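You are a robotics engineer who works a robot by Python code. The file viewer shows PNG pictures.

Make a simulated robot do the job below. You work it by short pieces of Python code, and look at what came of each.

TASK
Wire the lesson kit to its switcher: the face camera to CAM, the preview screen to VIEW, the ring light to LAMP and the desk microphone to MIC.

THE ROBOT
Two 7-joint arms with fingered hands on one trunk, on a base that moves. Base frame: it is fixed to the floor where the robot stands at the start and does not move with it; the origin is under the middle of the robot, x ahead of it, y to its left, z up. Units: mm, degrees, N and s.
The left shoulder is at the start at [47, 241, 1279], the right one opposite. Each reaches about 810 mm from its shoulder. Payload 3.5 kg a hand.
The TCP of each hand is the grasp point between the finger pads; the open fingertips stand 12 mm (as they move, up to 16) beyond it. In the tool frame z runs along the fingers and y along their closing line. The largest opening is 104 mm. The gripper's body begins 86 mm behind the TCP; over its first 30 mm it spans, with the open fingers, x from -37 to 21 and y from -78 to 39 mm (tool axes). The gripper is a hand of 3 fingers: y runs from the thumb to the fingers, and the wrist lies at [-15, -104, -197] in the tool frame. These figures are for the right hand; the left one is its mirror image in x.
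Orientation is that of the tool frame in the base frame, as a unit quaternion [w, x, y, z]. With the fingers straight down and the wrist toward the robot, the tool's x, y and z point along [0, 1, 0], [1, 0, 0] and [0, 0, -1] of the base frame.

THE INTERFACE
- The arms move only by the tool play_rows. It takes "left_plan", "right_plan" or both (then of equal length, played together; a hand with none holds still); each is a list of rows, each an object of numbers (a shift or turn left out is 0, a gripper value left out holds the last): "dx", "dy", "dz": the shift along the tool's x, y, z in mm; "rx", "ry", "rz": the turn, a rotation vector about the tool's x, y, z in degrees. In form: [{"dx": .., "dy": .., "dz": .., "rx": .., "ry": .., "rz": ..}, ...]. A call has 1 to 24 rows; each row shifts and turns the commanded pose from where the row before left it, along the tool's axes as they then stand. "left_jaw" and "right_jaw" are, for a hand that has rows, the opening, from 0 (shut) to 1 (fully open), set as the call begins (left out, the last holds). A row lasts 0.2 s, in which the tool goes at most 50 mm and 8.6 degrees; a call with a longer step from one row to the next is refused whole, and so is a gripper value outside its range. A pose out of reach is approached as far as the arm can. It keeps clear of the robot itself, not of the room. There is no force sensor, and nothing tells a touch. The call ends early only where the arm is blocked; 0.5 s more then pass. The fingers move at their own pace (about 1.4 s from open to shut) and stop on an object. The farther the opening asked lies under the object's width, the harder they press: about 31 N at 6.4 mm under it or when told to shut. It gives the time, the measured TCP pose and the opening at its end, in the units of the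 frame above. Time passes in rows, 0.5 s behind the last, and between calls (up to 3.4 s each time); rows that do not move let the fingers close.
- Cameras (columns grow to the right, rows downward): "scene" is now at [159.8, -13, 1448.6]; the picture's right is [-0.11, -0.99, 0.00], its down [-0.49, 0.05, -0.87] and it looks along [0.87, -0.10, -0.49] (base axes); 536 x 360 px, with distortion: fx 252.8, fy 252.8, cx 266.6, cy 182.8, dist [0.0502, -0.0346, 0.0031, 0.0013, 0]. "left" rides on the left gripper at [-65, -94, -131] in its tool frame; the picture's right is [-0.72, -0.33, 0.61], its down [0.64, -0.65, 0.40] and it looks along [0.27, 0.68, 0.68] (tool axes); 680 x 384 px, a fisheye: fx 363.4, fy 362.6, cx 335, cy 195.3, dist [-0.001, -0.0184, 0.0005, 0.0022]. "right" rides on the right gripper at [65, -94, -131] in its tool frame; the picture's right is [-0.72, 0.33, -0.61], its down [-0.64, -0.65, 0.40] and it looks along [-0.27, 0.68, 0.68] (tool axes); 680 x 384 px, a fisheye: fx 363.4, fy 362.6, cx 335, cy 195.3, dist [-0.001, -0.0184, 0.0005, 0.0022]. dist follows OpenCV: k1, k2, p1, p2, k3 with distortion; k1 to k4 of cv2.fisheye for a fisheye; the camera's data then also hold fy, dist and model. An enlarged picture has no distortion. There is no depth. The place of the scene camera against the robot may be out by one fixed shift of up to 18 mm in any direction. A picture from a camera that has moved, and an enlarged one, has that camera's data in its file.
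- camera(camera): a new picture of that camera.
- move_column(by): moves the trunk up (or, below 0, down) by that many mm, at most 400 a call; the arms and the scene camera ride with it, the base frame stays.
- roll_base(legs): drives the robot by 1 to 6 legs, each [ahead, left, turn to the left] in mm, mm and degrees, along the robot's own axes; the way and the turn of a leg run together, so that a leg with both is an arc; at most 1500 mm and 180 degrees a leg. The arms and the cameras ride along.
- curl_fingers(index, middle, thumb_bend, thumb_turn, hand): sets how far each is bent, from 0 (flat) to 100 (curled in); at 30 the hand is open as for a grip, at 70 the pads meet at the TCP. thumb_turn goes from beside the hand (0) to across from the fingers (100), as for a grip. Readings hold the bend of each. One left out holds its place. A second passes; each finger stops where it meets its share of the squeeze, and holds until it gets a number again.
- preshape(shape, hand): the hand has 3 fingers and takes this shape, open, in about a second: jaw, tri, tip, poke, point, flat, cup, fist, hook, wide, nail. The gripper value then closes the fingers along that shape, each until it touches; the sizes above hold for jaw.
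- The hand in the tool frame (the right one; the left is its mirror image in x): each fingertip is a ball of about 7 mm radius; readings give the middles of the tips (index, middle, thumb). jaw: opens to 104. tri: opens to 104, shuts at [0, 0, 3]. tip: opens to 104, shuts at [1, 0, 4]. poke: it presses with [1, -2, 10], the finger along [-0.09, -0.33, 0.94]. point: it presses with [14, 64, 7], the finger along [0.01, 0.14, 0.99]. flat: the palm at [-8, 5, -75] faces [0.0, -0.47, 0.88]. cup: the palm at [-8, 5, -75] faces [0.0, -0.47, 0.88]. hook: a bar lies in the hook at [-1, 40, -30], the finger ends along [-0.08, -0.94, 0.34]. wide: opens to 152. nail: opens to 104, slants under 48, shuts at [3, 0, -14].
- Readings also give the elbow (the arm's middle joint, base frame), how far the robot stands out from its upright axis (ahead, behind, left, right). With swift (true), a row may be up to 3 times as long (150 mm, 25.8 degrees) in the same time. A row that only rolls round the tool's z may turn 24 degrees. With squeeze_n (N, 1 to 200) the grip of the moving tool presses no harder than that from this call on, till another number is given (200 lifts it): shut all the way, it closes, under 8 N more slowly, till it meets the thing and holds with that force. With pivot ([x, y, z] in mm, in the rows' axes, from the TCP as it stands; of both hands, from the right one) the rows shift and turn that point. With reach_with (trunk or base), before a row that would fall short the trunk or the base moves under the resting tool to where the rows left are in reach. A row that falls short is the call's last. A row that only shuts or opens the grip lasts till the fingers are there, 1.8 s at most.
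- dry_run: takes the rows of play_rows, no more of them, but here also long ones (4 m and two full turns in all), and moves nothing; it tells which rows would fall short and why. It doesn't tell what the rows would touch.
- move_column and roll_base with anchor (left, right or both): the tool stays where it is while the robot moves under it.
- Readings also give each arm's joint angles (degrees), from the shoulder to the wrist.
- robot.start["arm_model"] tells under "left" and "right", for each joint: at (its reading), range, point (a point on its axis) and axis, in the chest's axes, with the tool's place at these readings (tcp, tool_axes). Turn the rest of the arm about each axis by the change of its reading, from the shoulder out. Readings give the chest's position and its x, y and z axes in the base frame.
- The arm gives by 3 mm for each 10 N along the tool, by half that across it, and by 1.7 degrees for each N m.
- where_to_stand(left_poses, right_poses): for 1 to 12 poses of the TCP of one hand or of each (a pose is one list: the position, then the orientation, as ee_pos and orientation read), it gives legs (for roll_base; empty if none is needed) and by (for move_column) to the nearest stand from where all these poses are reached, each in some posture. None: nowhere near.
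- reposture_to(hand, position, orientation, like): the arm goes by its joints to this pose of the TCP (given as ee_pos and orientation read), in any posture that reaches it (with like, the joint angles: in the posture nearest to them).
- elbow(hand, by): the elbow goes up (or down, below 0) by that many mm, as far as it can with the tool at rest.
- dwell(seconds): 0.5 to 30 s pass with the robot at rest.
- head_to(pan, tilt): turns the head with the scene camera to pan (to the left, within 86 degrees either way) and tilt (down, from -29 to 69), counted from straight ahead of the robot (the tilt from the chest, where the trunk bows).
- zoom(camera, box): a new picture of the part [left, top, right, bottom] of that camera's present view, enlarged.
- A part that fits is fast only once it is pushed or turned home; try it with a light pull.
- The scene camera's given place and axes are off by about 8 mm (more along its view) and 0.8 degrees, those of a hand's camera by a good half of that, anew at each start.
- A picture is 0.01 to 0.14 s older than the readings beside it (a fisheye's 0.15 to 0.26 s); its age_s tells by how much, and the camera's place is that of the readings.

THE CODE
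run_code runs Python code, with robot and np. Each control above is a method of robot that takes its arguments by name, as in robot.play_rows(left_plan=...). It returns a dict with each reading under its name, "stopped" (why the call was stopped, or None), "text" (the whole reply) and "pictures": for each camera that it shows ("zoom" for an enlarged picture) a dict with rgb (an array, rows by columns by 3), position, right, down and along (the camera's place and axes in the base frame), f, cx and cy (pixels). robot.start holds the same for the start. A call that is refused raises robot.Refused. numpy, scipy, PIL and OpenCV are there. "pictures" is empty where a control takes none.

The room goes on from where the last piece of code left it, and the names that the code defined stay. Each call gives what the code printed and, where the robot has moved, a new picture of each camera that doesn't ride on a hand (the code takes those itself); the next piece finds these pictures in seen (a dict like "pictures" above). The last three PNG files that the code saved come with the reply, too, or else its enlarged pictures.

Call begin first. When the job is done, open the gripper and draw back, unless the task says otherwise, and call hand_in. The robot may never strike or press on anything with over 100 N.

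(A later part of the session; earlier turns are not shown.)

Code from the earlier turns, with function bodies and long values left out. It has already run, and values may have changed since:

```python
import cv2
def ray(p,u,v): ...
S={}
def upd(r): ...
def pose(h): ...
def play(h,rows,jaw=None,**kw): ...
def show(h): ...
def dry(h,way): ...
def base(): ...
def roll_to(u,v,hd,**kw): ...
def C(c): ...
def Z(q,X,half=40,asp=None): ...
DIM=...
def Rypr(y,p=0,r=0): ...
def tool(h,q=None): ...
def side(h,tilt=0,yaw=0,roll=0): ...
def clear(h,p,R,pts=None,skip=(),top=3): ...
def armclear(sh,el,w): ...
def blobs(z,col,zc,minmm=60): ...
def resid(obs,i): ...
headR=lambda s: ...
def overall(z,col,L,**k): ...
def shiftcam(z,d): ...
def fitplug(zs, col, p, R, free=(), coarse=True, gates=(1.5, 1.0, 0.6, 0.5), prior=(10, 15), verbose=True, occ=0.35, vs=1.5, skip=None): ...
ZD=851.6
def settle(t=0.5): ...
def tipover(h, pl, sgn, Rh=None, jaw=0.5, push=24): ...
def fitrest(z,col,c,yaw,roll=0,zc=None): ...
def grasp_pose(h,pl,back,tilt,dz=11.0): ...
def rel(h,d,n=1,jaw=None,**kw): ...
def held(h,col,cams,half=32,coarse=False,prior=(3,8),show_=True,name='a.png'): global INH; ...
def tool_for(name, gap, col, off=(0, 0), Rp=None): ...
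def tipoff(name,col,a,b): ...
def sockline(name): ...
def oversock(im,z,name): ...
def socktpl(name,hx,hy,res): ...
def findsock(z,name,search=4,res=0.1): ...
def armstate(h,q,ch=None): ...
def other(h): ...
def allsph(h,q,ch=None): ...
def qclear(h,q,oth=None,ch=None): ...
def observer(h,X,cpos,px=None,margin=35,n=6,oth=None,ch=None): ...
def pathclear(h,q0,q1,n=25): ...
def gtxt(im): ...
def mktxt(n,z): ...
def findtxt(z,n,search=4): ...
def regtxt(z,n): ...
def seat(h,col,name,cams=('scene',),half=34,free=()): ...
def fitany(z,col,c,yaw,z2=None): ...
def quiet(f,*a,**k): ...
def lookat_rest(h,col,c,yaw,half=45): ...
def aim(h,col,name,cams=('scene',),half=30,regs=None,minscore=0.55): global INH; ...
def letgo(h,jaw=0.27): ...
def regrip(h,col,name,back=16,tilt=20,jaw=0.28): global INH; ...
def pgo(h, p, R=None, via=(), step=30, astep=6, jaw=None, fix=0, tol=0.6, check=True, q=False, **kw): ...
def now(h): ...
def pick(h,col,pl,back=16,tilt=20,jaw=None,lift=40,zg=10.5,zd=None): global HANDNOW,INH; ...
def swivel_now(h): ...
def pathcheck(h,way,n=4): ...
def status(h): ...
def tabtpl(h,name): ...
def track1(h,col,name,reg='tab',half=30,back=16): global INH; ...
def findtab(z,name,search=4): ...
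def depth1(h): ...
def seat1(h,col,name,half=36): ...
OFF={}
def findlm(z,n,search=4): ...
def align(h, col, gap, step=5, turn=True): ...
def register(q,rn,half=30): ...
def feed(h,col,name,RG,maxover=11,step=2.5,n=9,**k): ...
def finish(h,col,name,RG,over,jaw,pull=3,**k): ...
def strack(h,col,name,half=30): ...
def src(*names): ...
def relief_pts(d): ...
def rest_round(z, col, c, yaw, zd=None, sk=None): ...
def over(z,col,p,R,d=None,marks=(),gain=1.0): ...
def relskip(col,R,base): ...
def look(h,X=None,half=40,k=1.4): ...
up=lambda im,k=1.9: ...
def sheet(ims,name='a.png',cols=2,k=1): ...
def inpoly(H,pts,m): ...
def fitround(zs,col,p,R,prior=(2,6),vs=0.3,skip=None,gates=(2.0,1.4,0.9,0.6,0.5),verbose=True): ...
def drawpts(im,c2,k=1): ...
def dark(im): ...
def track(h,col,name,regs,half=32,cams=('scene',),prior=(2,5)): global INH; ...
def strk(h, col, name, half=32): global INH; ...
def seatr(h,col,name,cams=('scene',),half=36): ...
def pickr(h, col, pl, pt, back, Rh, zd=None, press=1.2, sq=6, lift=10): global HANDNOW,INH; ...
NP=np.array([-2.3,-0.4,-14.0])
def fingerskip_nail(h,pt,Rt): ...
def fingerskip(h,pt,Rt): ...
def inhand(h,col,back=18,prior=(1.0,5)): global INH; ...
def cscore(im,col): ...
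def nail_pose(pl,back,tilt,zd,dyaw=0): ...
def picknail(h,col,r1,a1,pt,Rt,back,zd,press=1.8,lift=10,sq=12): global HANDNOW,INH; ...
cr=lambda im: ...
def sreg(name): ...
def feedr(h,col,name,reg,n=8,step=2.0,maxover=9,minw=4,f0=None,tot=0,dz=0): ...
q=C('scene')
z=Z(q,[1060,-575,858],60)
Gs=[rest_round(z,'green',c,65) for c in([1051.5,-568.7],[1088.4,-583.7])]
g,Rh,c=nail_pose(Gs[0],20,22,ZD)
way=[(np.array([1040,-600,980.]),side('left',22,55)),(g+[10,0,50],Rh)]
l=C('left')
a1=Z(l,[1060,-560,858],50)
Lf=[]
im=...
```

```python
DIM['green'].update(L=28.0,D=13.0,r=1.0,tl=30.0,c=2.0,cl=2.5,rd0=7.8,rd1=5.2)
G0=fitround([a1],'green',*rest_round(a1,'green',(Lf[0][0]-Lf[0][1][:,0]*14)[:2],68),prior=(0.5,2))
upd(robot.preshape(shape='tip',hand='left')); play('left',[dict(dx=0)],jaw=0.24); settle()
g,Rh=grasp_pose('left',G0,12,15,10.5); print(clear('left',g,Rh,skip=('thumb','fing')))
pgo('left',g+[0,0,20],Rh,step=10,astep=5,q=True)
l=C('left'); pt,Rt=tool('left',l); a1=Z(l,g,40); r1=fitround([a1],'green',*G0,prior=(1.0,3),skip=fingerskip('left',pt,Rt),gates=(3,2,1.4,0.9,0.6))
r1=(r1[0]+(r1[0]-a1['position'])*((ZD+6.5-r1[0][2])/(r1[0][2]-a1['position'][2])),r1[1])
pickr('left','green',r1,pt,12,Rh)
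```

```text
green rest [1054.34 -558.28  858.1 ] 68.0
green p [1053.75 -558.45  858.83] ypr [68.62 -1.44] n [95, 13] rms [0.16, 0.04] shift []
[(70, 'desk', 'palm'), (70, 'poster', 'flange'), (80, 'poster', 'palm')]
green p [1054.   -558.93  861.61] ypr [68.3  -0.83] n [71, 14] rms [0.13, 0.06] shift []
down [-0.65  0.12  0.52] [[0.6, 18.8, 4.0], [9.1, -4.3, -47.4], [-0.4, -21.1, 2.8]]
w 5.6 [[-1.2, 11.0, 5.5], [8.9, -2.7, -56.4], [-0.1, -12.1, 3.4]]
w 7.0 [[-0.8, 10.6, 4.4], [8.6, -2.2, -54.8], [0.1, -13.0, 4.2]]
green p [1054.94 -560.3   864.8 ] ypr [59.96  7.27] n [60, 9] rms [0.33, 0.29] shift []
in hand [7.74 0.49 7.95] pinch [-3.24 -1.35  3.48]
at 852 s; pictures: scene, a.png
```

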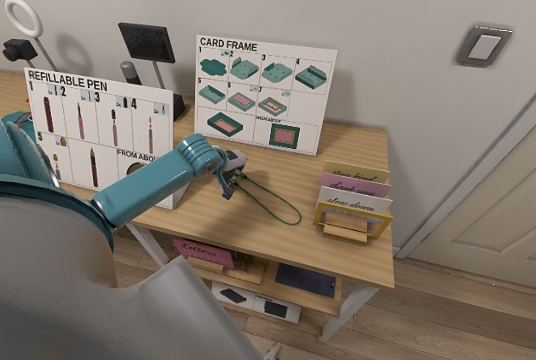

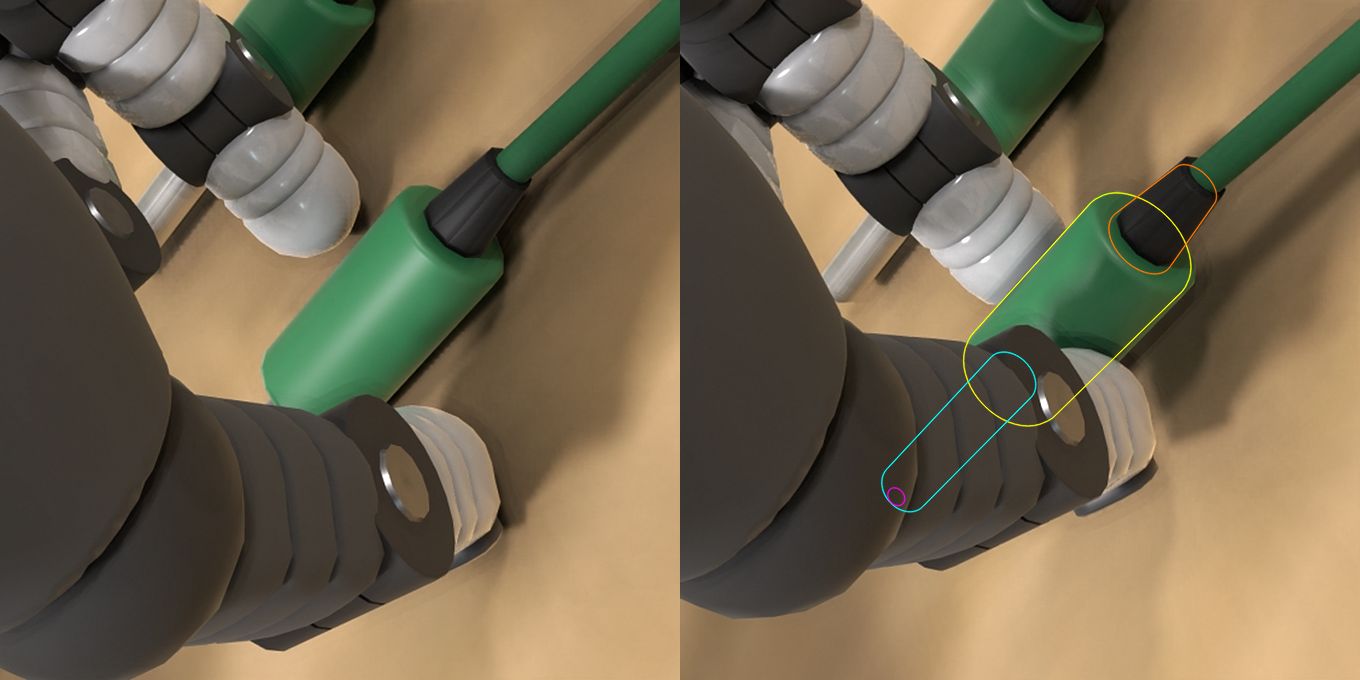

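```python
def dark(im):
    f=cv2.GaussianBlur(im.astype(np.float32),(0,0),0.7); s=f.sum(2)
    return np.clip((330-s)/170,0,1)*np.clip(1-((f[...,0]-f[...,2])/(s+20)-0.03)/0.13,0,1)*np.clip(1-((f[...,1]-f[...,0])/(s+20)-0.02)/0.13,0,1)
p,R=pose('left'); print(clear('left',p+[-45,-8,0],R,skip=('thumb','fing')))
rel('left',[-45,-8,0],n=6); settle(); rel('left',[0,0,-7.5],n=3); play('left',[dict(dx=0)],jaw=0.25); settle(); rel('left',[0,0,32],n=4)
upd(robot.preshape(shape='nail',hand='left')); play('left',[dict(dx=0)],jaw=0.23); settle()
l=C('left'); pt,Rt=tool('left',l); a1=Z(l,[1004,-580,858],40); bl=blobs(a1,'green',858); print(bl); bl.sort(key=lambda b:np.linalg.norm(b[0][:2]-[1004,-580]))
G0=fitround([a1],'green',*rest_round(a1,'green',bl[0][0],68),prior=(0.5,2))
sheet([over(a1,'green',*G0)],'a.png',1)
```

```text
[(79, 'desk', 'palm'), (90, 'poster', 'flange'), (90, 'poster', 'palm')]
[(array([1082.2 , -587.04,  858.  ]), np.float64(31.588598731587865)), (array([1005.1 , -576.95,  858.  ]), np.float64(60.50517750656182))]
green rest [1009.74 -566.01  858.1 ] 67.0
green p [1009.2  -566.03  858.88] ypr [67.71 -1.5 ] n [95, 33] rms [0.18, 0.06] shift []
at 862 s; pictures: scene, a.png
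```

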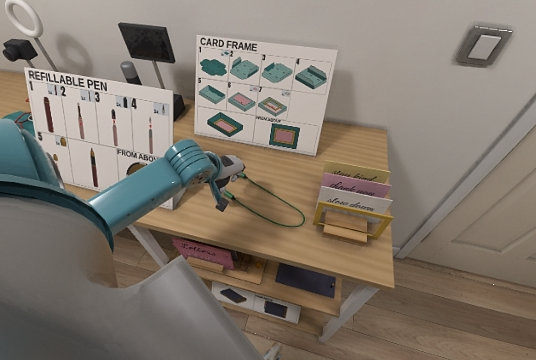

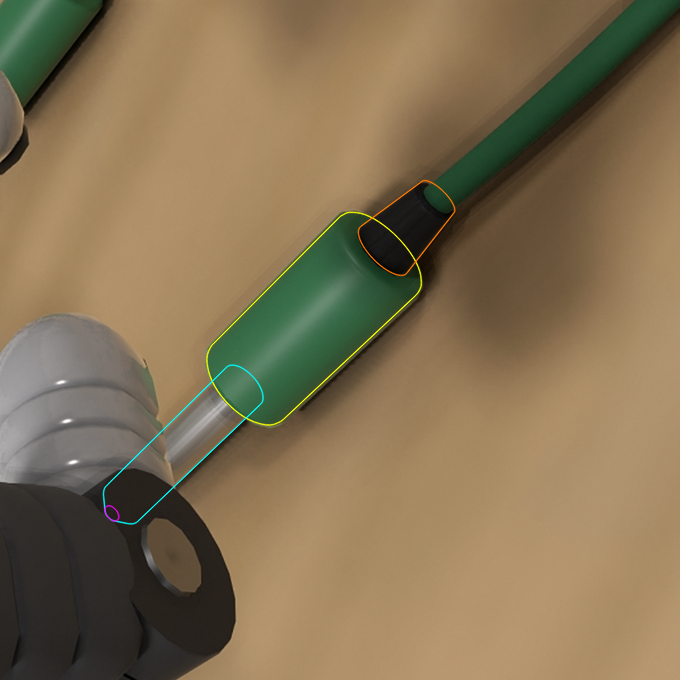

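```python
DIM['green'].update(L=28.25,D=13.2)
g,Rh,c=nail_pose(G0,16,20,ZD); print(clear('left',g,Rh,skip=('thumb','fing')))
pgo('left',g+[0,0,17],Rh,step=10,astep=5,q=True)
l=C('left'); pt,Rt=tool('left',l); a1=Z(l,c,38); r1=fitround([a1],'green',*G0,prior=(1.0,3),skip=fingerskip('left',pt,Rt),gates=(3,2,1.4,0.9,0.6))
picknail('left','green',r1,a1,pt,Rt,16,ZD,sq=14)
```

```text
[(52, 'desk', 'palm'), (88, 'desk', 'cam'), (92, 'desk', 'flange')]
green p [1008.86 -566.75  859.56] ypr [66.92 -0.93] n [57, 33] rms [0.14, 0.15] shift []
move [  1.71   1.49 -17.89]
tips over surface 6.339415642730955 6.54691157557545
11.0 [[-2.3, 11.5, -14.5], [9.1, -2.7, -55.1], [-3.3, -13.6, -15.6]]
in hand [11.84 -0.79 -8.43] pinch [ -3.31  -1.13 -13.55] axis [0.95 0.02 0.32] w 8.6 [[-2.3, 11.5, -14.5], [-2.7, -13.5, -14.7]]
at 873 s; pictures: scene, a.png
```

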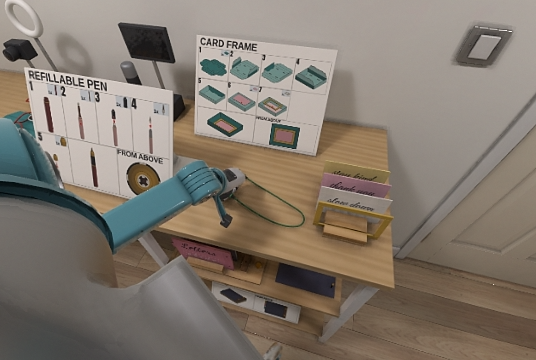

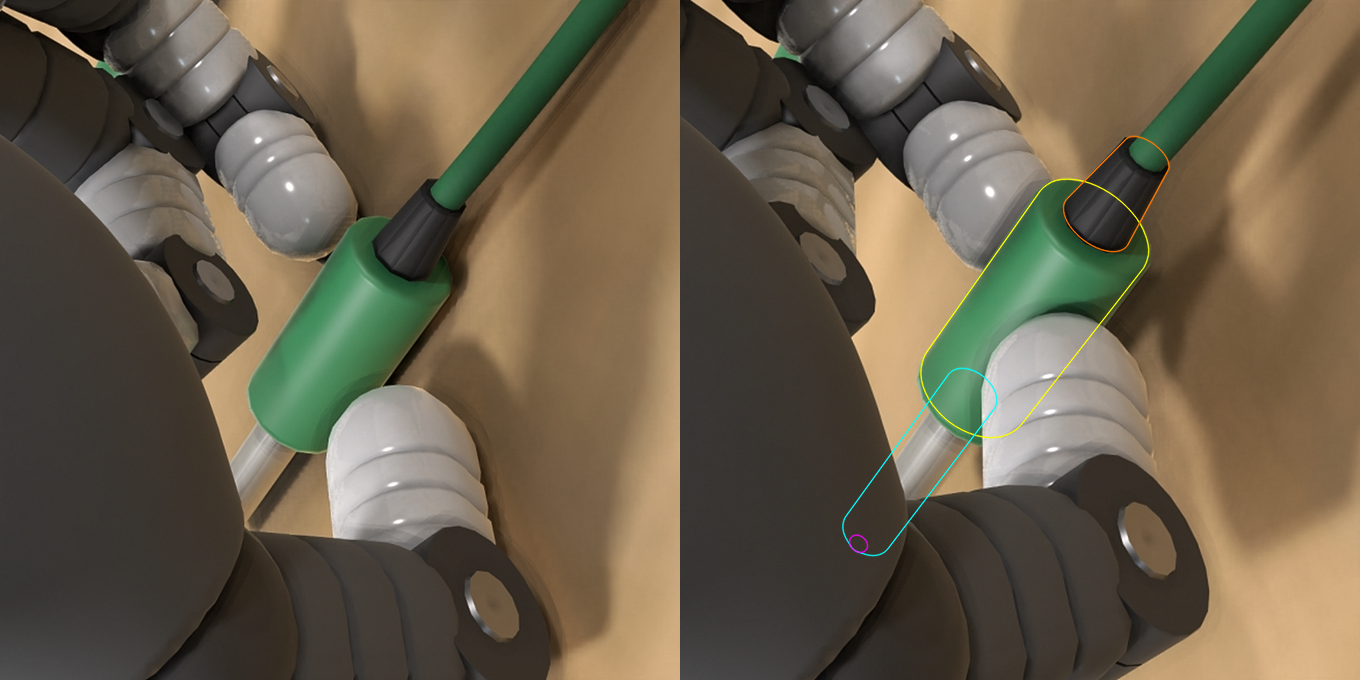

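```python
way=[(np.array([1015,-590,900.]),side('left',26,64)),(np.array([1040,-625,980.]),side('left',45,45))]; pathcheck('left',way,2)
pgo('left',*way[1],via=way[:1],step=12,astep=4); i0=inhand('left','green',16)
roll_to(410,-790,-30,anchor='left'); status('left')
way=[(np.array([1050,-635,1080.]),side('left',65,25)),(np.array([1050,-635,1180.]),side('left',80,10))]; pathcheck('left',way,2)
pgo('left',*way[1],via=way[:1],step=12,astep=4); i1=inhand('left','green',16); upd(robot.head_to(pan=42,tilt=32))
sheet([i0,i1],'a.png',2)
```

```text
[1011. -581.  878.] [(83, 'desk', 'palm'), (107, 'poster', 'flange')] L 345 [149, 142, 138, 139, 144, 152, 159]
[1015. -590.  900.] [(103, 'desk', 'palm'), (122, 'poster', 'palm')] L 332 [166, 157, 150, 152, 158, 166, 171]
[1028. -608.  940.] [(138, 'desk', 'palm'), (145, 'desk', 'cam')] L 310 [193, 181, 169, 169, 178, 188, 188]
[1040. -625.  980.] [(149, 'rack', 'palm'), (162, 'desk', 'cam')] L 292 [211, 201, 182, 181, 191, 203, 197]
left at [1039.23 -625.24  979.01] err [0.77 0.24 0.99] [-0.15 -0.24 -0.  ] w 8.5 elbow [ 718. -416. 1086.] q [-14.  42.  -2. 132.  -6. -72.  -0.]
in hand [11.61 -1.76 -9.58] pinch [ -3.64  -1.97 -14.42] axis [0.95 0.01 0.3 ] w 8.5 [[-2.3, 11.5, -14.5], [-2.7, -13.5, -14.7]]
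base [ 412.6  -797.13] hd -30.2 chest [ 428.92 -804.4  1309.9 ] bow 3.4 out [504.0, 262.0, 523.0, 480.0] travel [-404.0, 350.0]
clear [(148, 'rack', 'palm'), (162, 'desk', 'cam'), (169, 'desk', 'palm'), (172, 'poster', 'flange')] swivel 128
[1045. -630. 1030.] [(156, 'rack', 'palm'), (182, 'poster', 'palm')] L 331 [232, 223, 216, 212, 214, 220, 216]
[1050. -635. 1080.] [(174, 'rack', 'palm'), (189, 'poster', 'flange')] L 312 [238, 230, 224, 221, 222, 226, 225]
[1050. -635. 1130.] [(192, 'poster', 'cam'), (195, 'poster', 'flange')] L 296 [243, 237, 232, 229, 229, 231, 223]
[1050. -635. 1180.] [(182, 'poster', 'cam'), (199, 'poster', 'flange')] L 290 [247, 243, 239, 235, 233, 233, 209]
left at [1049.34 -636.28 1179.96] err [0.66 1.28 0.04] [0.05 0.15 0.09] w 8.7 elbow [ 672. -348. 1198.] q [-30.  65.  28. 132.   7. -34. -21.]
in hand [ 11.05  -3.47 -10.52] pinch [ -4.32  -2.94 -14.91] axis [ 0.96 -0.03  0.27] w 8.7 [[-4.2, 9.9, -14.1], [-2.6, -14.7, -14.0]]
at 885 s; pictures: scene, a.png
```

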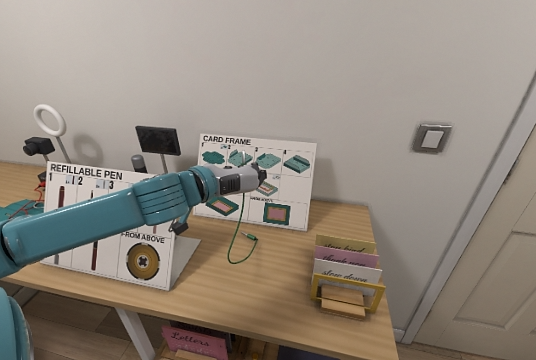

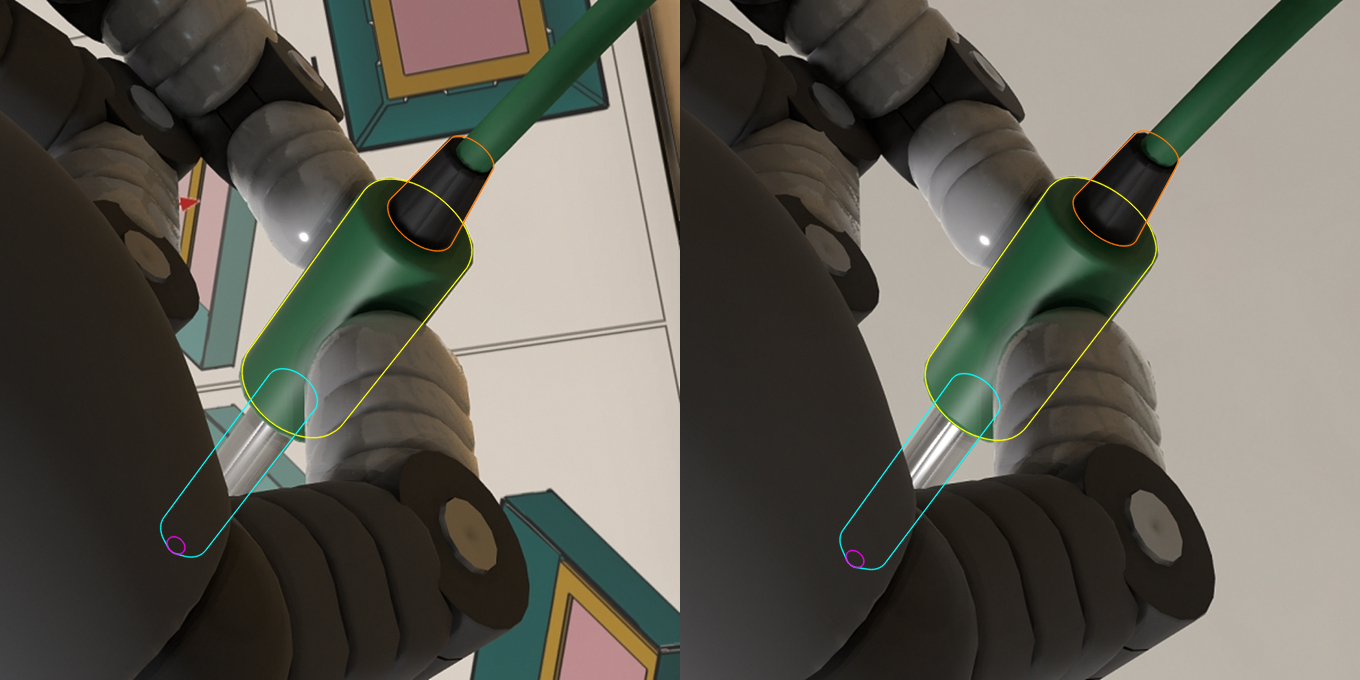

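```python
upd(robot.move_column(by=180)); q=C('scene'); z1=Z(q,[1050,-620,900],110); print(pose('left')[0],S['left_width'])
upd(robot.move_column(by=160)); settle(2); base(); print(pose('left')[0],S['left_width']); upd(robot.head_to(pan=42,tilt=40))
q=C('scene'); z2=Z(q,[1050,-630,1000],160); sheet([up(z1['rgb'],1.6),up(z2['rgb'],1.6)],'a.png',2)
```

```text
[1050.32 -634.22 1359.4 ] 8.9
base [ 412.48 -797.06] hd -30.2 chest [ 409.97 -795.33 1646.9 ] bow -0.0 out [485.0, 268.0, 588.0, 491.0] travel [-744.0, 10.0]
[1048.19 -634.36 1520.3 ] 8.8
at 896 s; pictures: scene, a.png
```

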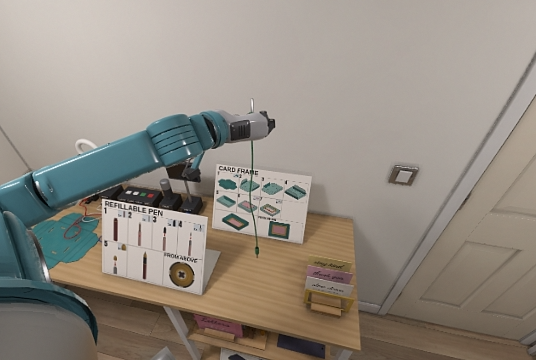

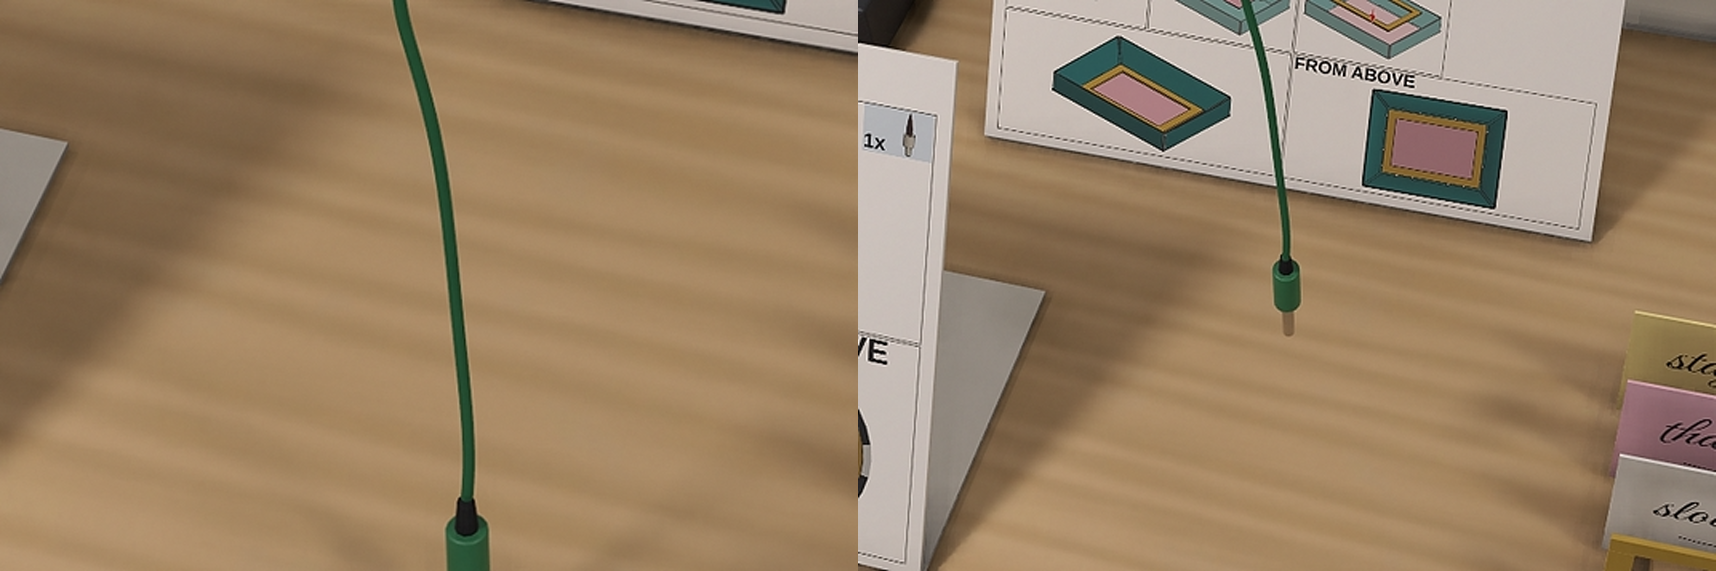

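```python
o,d=ray(z2,(1288-858)/1.6,335/1.6); pt,Rt=tool('left'); top=pt+Rt@NP; print(top)
for u in(1020,1035,1050): print((o+d*(u-o[0])/d[0]).round())
way=[(np.array([1030,-635,1640.]),side('left',82,5)),(np.array([1010,-635,1740.]),side('left',85,0))]; print(dry('left',way))
```

```text
[1035.85 -637.99 1520.65]
[1020. -639. 1006.]
[1035. -635.  982.]
[1050. -630.  958.]
every row is in reach
left fingertips at the last pose, as now bent (base frame): [[806.0, -875.0, 1737.0], [768.0, -852.0, 1754.0], [811.0, -850.0, 1739.0]]
at 896 s; pictures: scene
```

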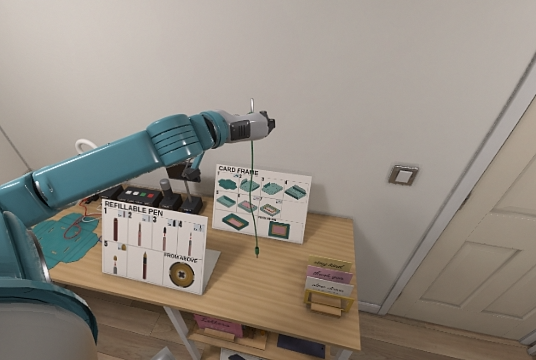

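```python
pgo('left',[1015,-635,1710],side('left',84,0),via=way[:1],step=14,astep=3); settle(1); i0=inhand('left','green',16)
roll_to(420,-300,-30); settle(1); q1=C('scene'); print(S['left_width'],pose('left')[0])
sheet([up(q1['rgb']),i0],'a.png',2)
```

```text
left at [1015.26 -636.51 1709.44] err [-0.26  1.51  0.56] [-0.16  0.02 -0.03] w 8.8 elbow [ 687. -335. 1600.] q [-28.  75.  59. 131.  61. -44. -54.]
in hand [ 10.66  -3.63 -11.35] pinch [ -4.83  -3.19 -15.33] axis [ 0.97 -0.03  0.25] w 8.7 [[-4.0, 9.3, -14.1], [-4.3, -14.4, -14.9]]
base [ 416.41 -300.48] hd -29.9 chest [ 417.91 -299.48 1652.2 ] bow -0.1 out [450.0, 268.0, 607.0, 490.0] travel [-746.0, 8.0]
8.7 [1022.94 -138.35 1711.4 ]
at 905 s; pictures: scene, a.png
```

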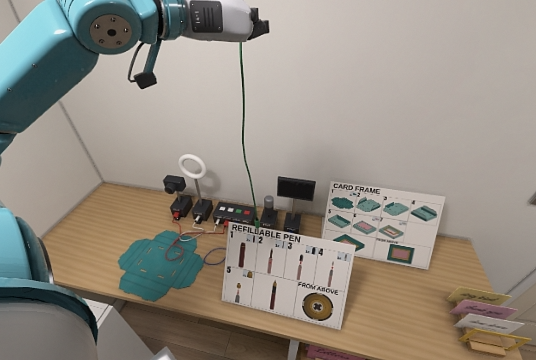

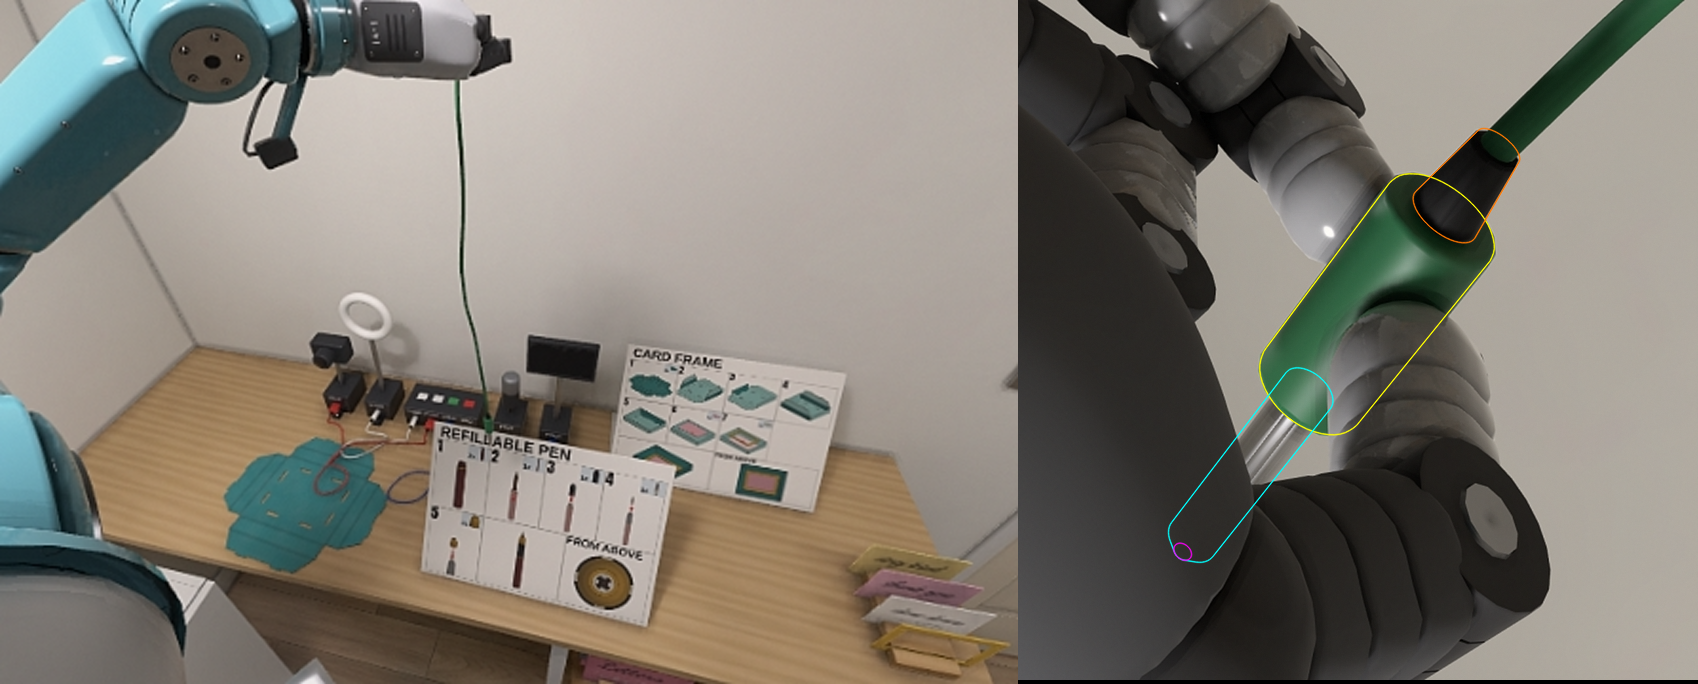

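```python
roll_to(420,70,-30); settle(2); upd(robot.head_to(pan=40,tilt=42)); q1=C('scene'); print(S['left_width'],pose('left')[0]); status('left')
z=Z(q1,[1010,230,1180],110); sheet([up(q1['rgb'],1.6),up(z['rgb'],1.6)],'a.png',2)
```

```text
base [420.93  68.33] hd -30.0 chest [ 423.1    67.13 1652.3 ] bow -0.0 out [451.0, 267.0, 605.0, 492.0] travel [-746.0, 8.0]
8.7 [1027.63  231.43 1710.  ]
clear [(253, 'wallL', 'upper'), (263, 'wallL', 'fore'), (440, 'wallB', 'palm'), (456, 'wallL', 'wrist')] swivel 118
at 913 s; pictures: scene, a.png
```

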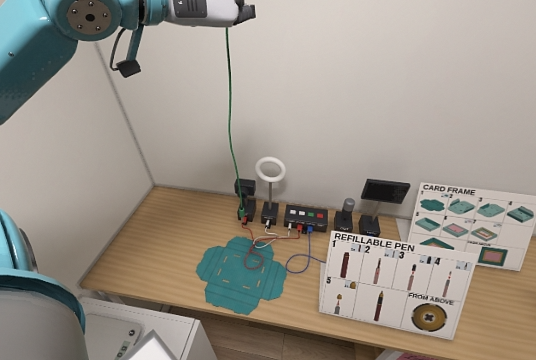

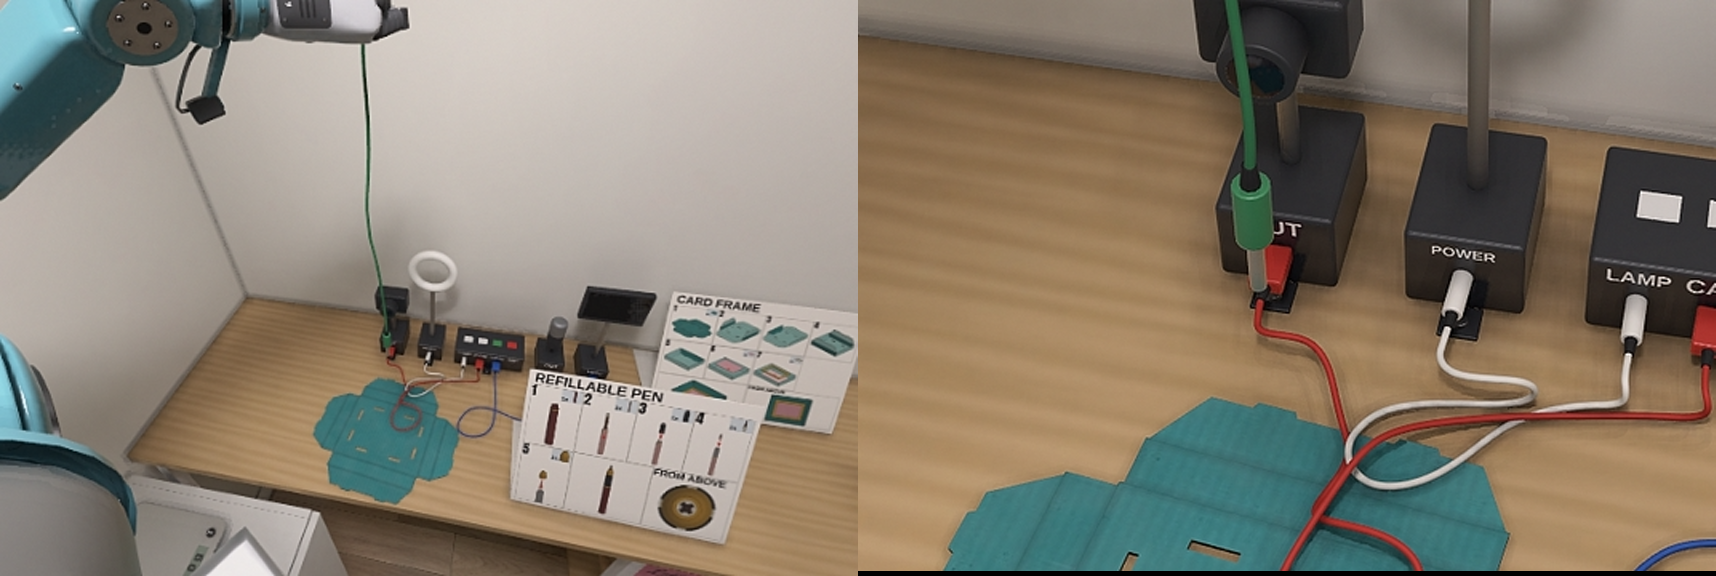

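```python
pgo('left',[1005,215,1710],side('left',84,0),step=10,q=True)
upd(robot.move_column(by=-290)); settle(2); base(); print(pose('left')[0]); status('left')
q1=C('scene'); z=Z(q1,[1000,215,880],100); sheet([up(q1['rgb'],1.6),up(z['rgb'],1.6)],'a.png',2)
```

```text
base [420.91  68.43] hd -30.0 chest [ 435.35   62.43 1364.9 ] bow 2.0 out [439.0, 264.0, 599.0, 484.0] travel [-456.0, 298.0]
[1006.41  215.56 1420.  ]
clear [(279, 'wallL', 'upper'), (289, 'wallL', 'fore'), (381, 'desk', 'upper'), (390, 'poster', 'palm')] swivel 129
at 921 s; pictures: scene, a.png
```

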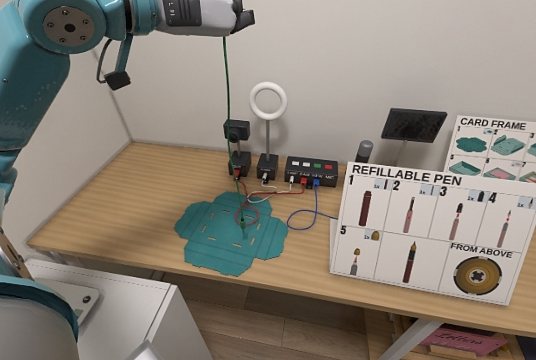

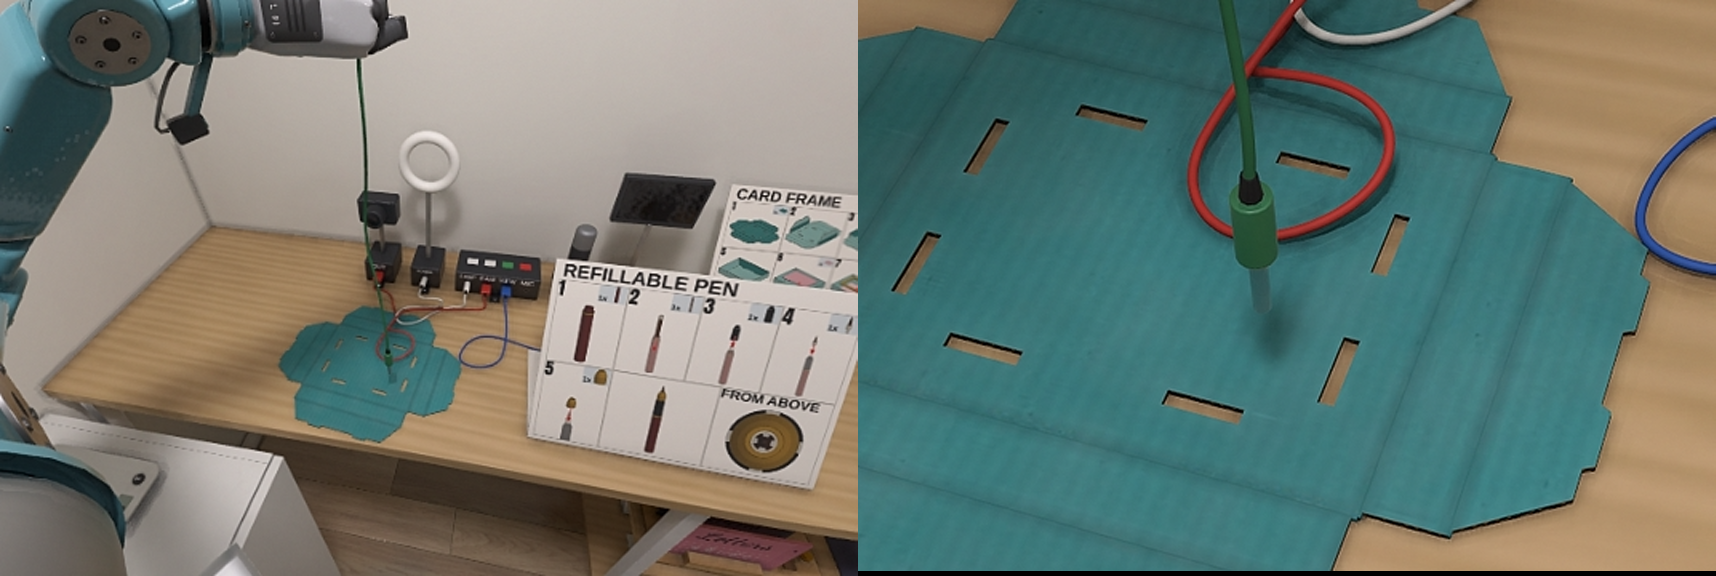

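```python
R=side('left',84,0); way=[(np.array([1006,214,1392.]),R),(np.array([1050,160,1350.]),R),(np.array([1100,105,1250.]),side('left',80,0))]; pathcheck('left',way,1)
pgo('left',*way[-1],via=way[:-1],step=10,astep=3); status('left')
q1=C('scene'); z=Z(q1,[1050,150,880],130); sheet([up(q1['rgb'],1.6),up(z['rgb'],1.6)],'a.png',2)
```

```text
[1006.  214. 1392.] [(369, 'poster', 'palm'), (404, 'ring', 'palm')] L 254 [479, 374, 275, 233, 260, 298, 254]
[1050.  160. 1350.] [(292, 'poster', 'palm'), (345, 'ring', 'palm')] L 284 [428, 394, 301, 267, 300, 270, 237]
[1100.  105. 1250.] [(173, 'poster', 'palm'), (238, 'poster', 'flange')] L 346 [316, 322, 324, 320, 314, 249, 232]
left at [1098.43  103.91 1251.29] err [ 1.57  1.09 -1.29] [ 0.18  0.23 -0.24] w 8.7 elbow [ 764.  428. 1196.] q [ 20.  53. -11. 119.  22. -40. -47.]
clear [(173, 'poster', 'palm'), (238, 'poster', 'flange'), (255, 'gusset', 'palm'), (258, 'poster', 'cam')] swivel 125
at 927 s; pictures: scene, a.png
```

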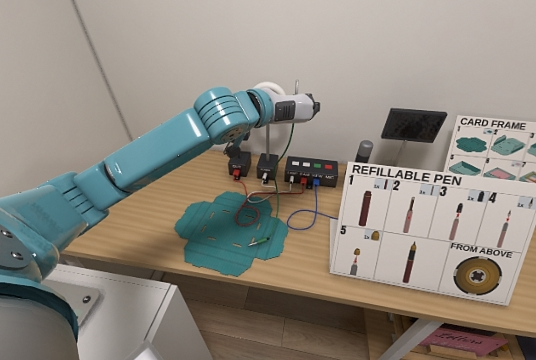

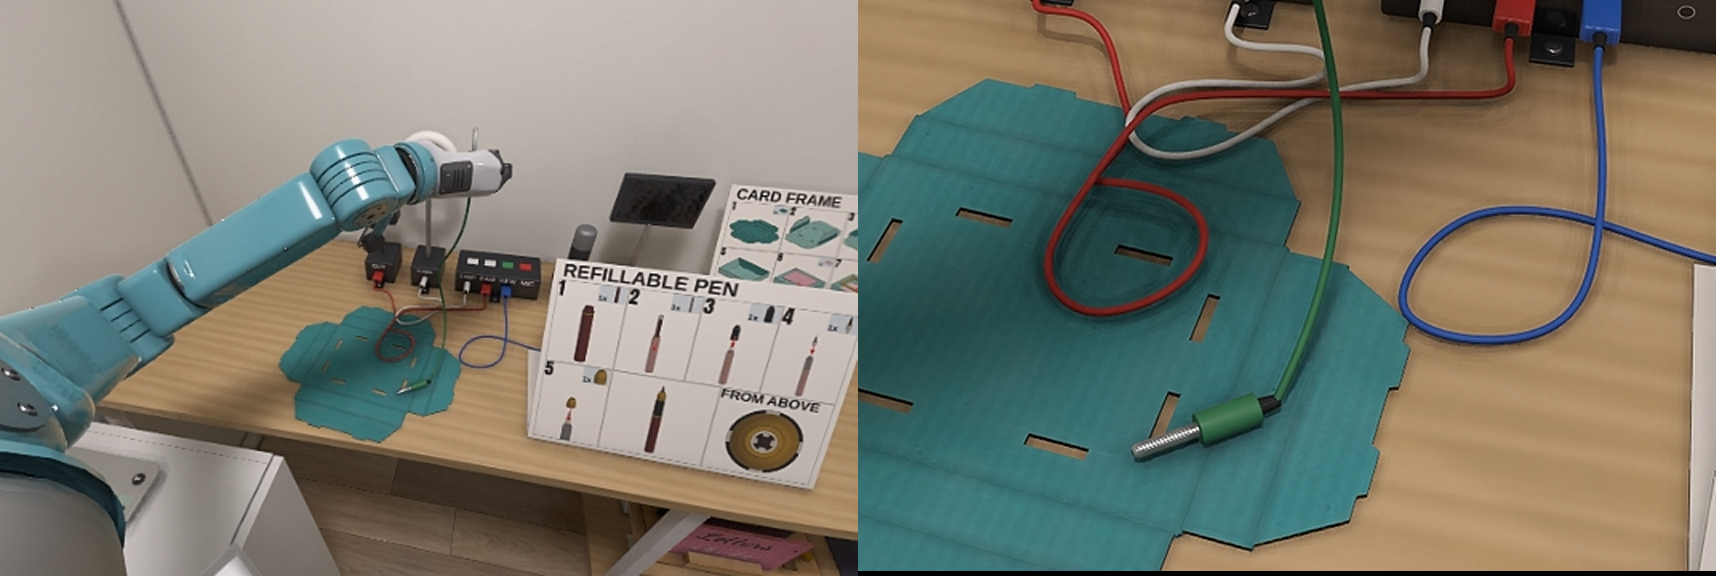

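```python
way=[(np.array([1140,85,1120.]),side('left',72,0))]; pathcheck('left',way,2); pgo('left',*way[-1],step=12,astep=3)
roll_to(560,75,-30,anchor='left'); upd(robot.move_column(by=-50,anchor='left')); status('left')
way=[(np.array([1170,70,1000.]),side('left',52,0)),(np.array([1180,55,915.]),side('left',22,0))]; pathcheck('left',way,2)
pgo('left',*way[-1],via=way[:-1],step=10,astep=3); status('left'); upd(robot.head_to(pan=25,tilt=45))
q1=C('scene'); z=Z(q1,[1120,80,880],130); sheet([up(z['rgb'],1.6)]+look('left'),'a.png',1)
```

```text
[1119.   94. 1186.] [(117, 'poster', 'palm'), (190, 'poster', 'flange')] L 382 [269, 276, 279, 279, 274, 244, 233]
[1140.   85. 1120.] [(71, 'poster', 'palm'), (150, 'poster', 'flange')] L 426 [227, 234, 239, 240, 238, 232, 224]
left at [1139.79   84.79 1119.52] err [0.21 0.21 0.48] [ 0.11 -0.38  0.14] w 8.6 elbow [ 766.  392. 1171.] q [ 22.  46. -22.  98.  23. -26. -51.]
base [564.03  75.54] hd -30.0 chest [ 574.7    68.16 1362.  ] bow 2.1 out [503.0, 265.0, 499.0, 485.0] travel [-456.0, 298.0]
clear [(71, 'poster', 'palm'), (150, 'poster', 'flange'), (166, 'gusset', 'palm'), (183, 'desk', 'upper')] swivel 133
[1155.   77. 1059.] [(54, 'poster', 'palm'), (127, 'poster', 'flange')] L 318 [191, 201, 209, 213, 211, 143, 136]
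[1170.   70. 1000.] [(63, 'poster', 'palm'), (115, 'poster', 'flange')] L 365 [166, 176, 185, 189, 188, 141, 131]
[1175.   62.  958.] [(80, 'poster', 'palm'), (115, 'poster', 'flange')] L 409 [151, 162, 170, 173, 171, 146, 128]
[1180.   55.  915.] [(110, 'poster', 'palm'), (113, 'switcher', 'palm')] L 464 [144, 146, 147, 151, 156, 155, 139]
left at [1179.52   56.48  915.06] err [ 0.48 -1.48 -0.06] [0.01 0.02 0.42] w 8.5 elbow [ 918.  351. 1100.] q [ 28.  38. -25.  86.  57. -55. -55.]
clear [(111, 'poster', 'palm'), (113, 'switcher', 'palm'), (120, 'desk', 'palm'), (128, 'ring', 'flange')] swivel 129
at 945 s; pictures: scene, a.png
```

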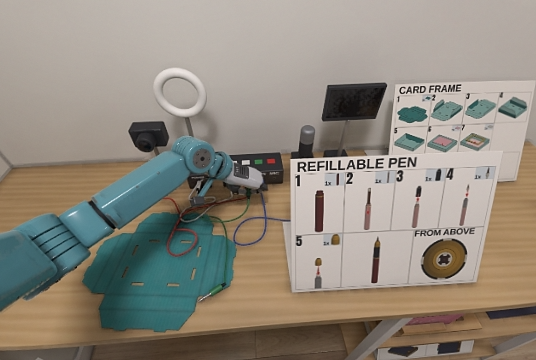

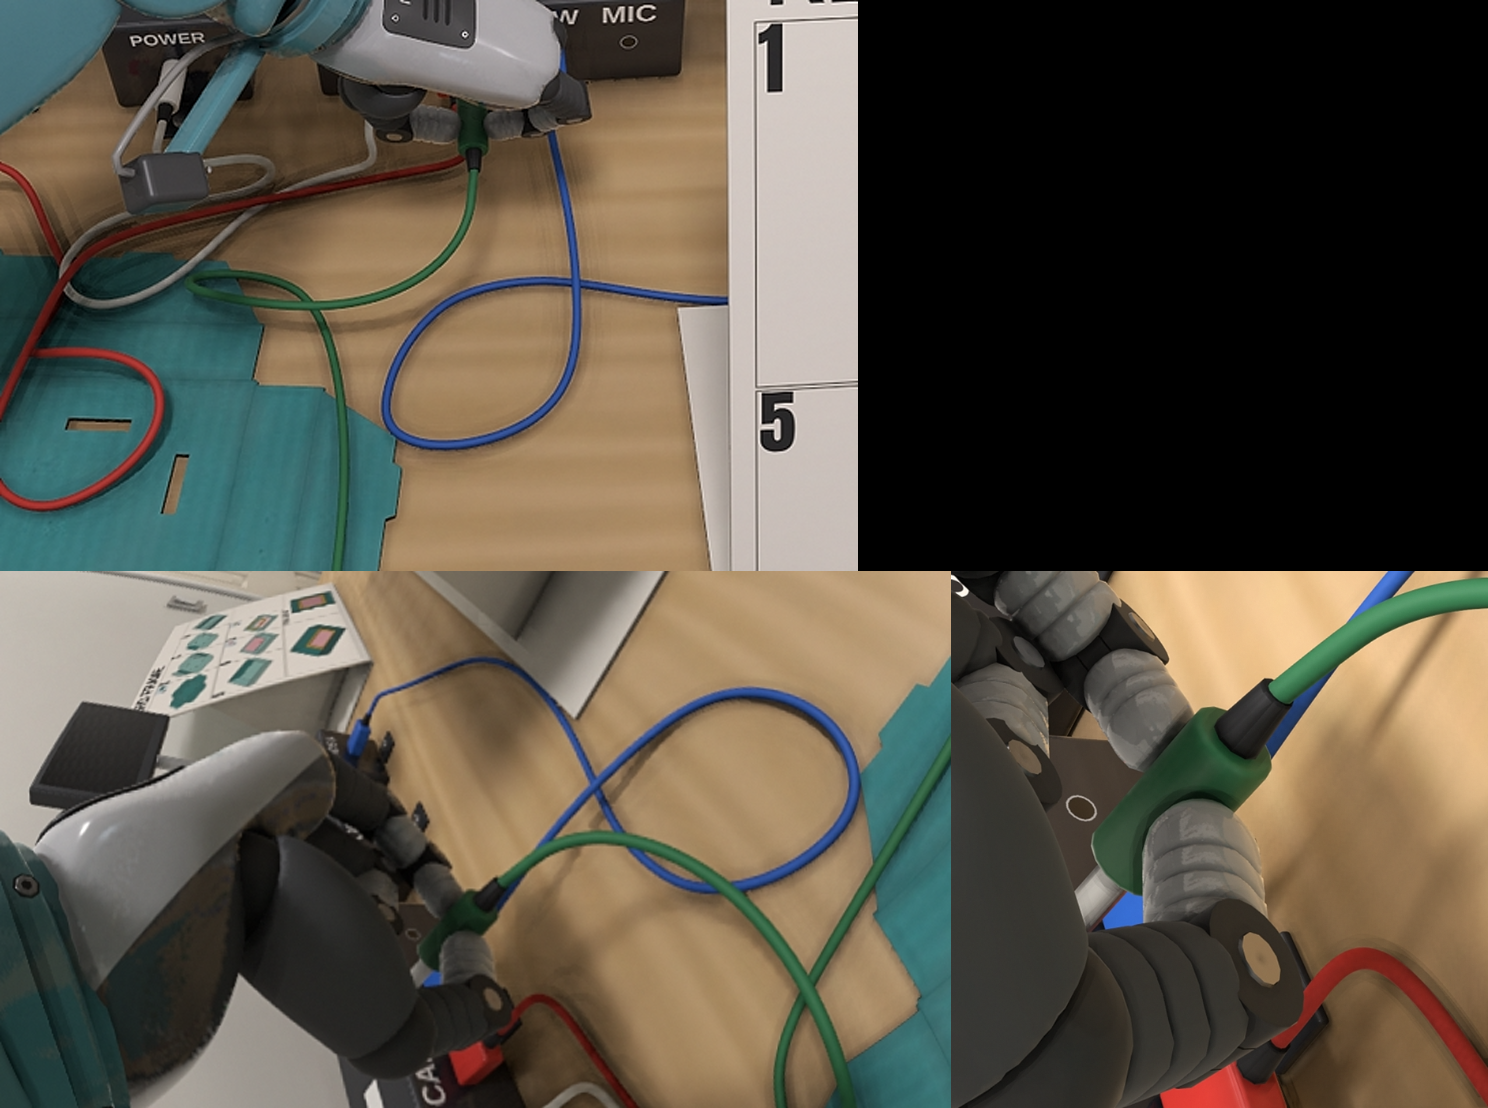

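```python
p=np.array([1150,60,935.]); R=side('left',-8,10); print(clear('left',p,R,skip=('thumb','fing')))
pgo('left',p,R,step=10,astep=3); status('left'); sreg('MIC'); print(OFF)
l=C('left'); pt,Rt=tool('left',l); R0=Rt@Rypr(0,-17); p0=pt+Rt@np.array([11.8,-1,-8.6]); X=p0+R0[:,0]*0
zl=Z(l,p0-R0[:,0]*4,36); zs=shiftcam(Z(C('scene'),X,36),-OFF['scene']); sk=fingerskip('left',pt,Rt)
a,b=fitround([zl,zs],'green',p0,R0,prior=(1.5,5),vs=0.8,skip=sk,gates=(3,2,1.4,0.9,0.6)); v=fitround.views; print(Rt.T@(a-pt),Rt.T@b[:,0])
sheet([zl['rgb'],up(np.clip(zs['rgb']*1.3,0,255).astype(np.uint8)),drawpts(over(v[0],'green',a,b),fitround.pts[0]),up(drawpts(over(v[1],'green',a,b,gain=1.3),fitround.pts[1]))],'a.png',2)
```

```text
[(78, 'ring', 'wrist'), (90, 'pole', 'wrist'), (91, 'ring', 'flange')]
left at [1149.13   57.33  935.65] err [ 0.87  2.67 -0.65] [-0.19 -0.14 -0.28] w 8.5 elbow [ 940.  326. 1112.] q [ 37.  35. -22.  74.  71. -74. -41.]
clear [(79, 'ring', 'wrist'), (91, 'ring', 'flange'), (92, 'pole', 'wrist'), (104, 'pole', 'flange')] swivel 136
{'left': array([-0.38, -0.24, -0.38]), 'scene': array([-0.06,  0.61, -0.14])}
green p [1161.72   61.69  944.12] ypr [10.89 16.73] n [59, 33, 77, 31] rms [0.19, 0.13, 0.31, 0.19] shift [-0.26  0.73 -0.61]
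[ 12.18  -1.66 -10.42] [ 0.99 -0.01  0.15]
at 948 s; pictures: scene, a.png
```

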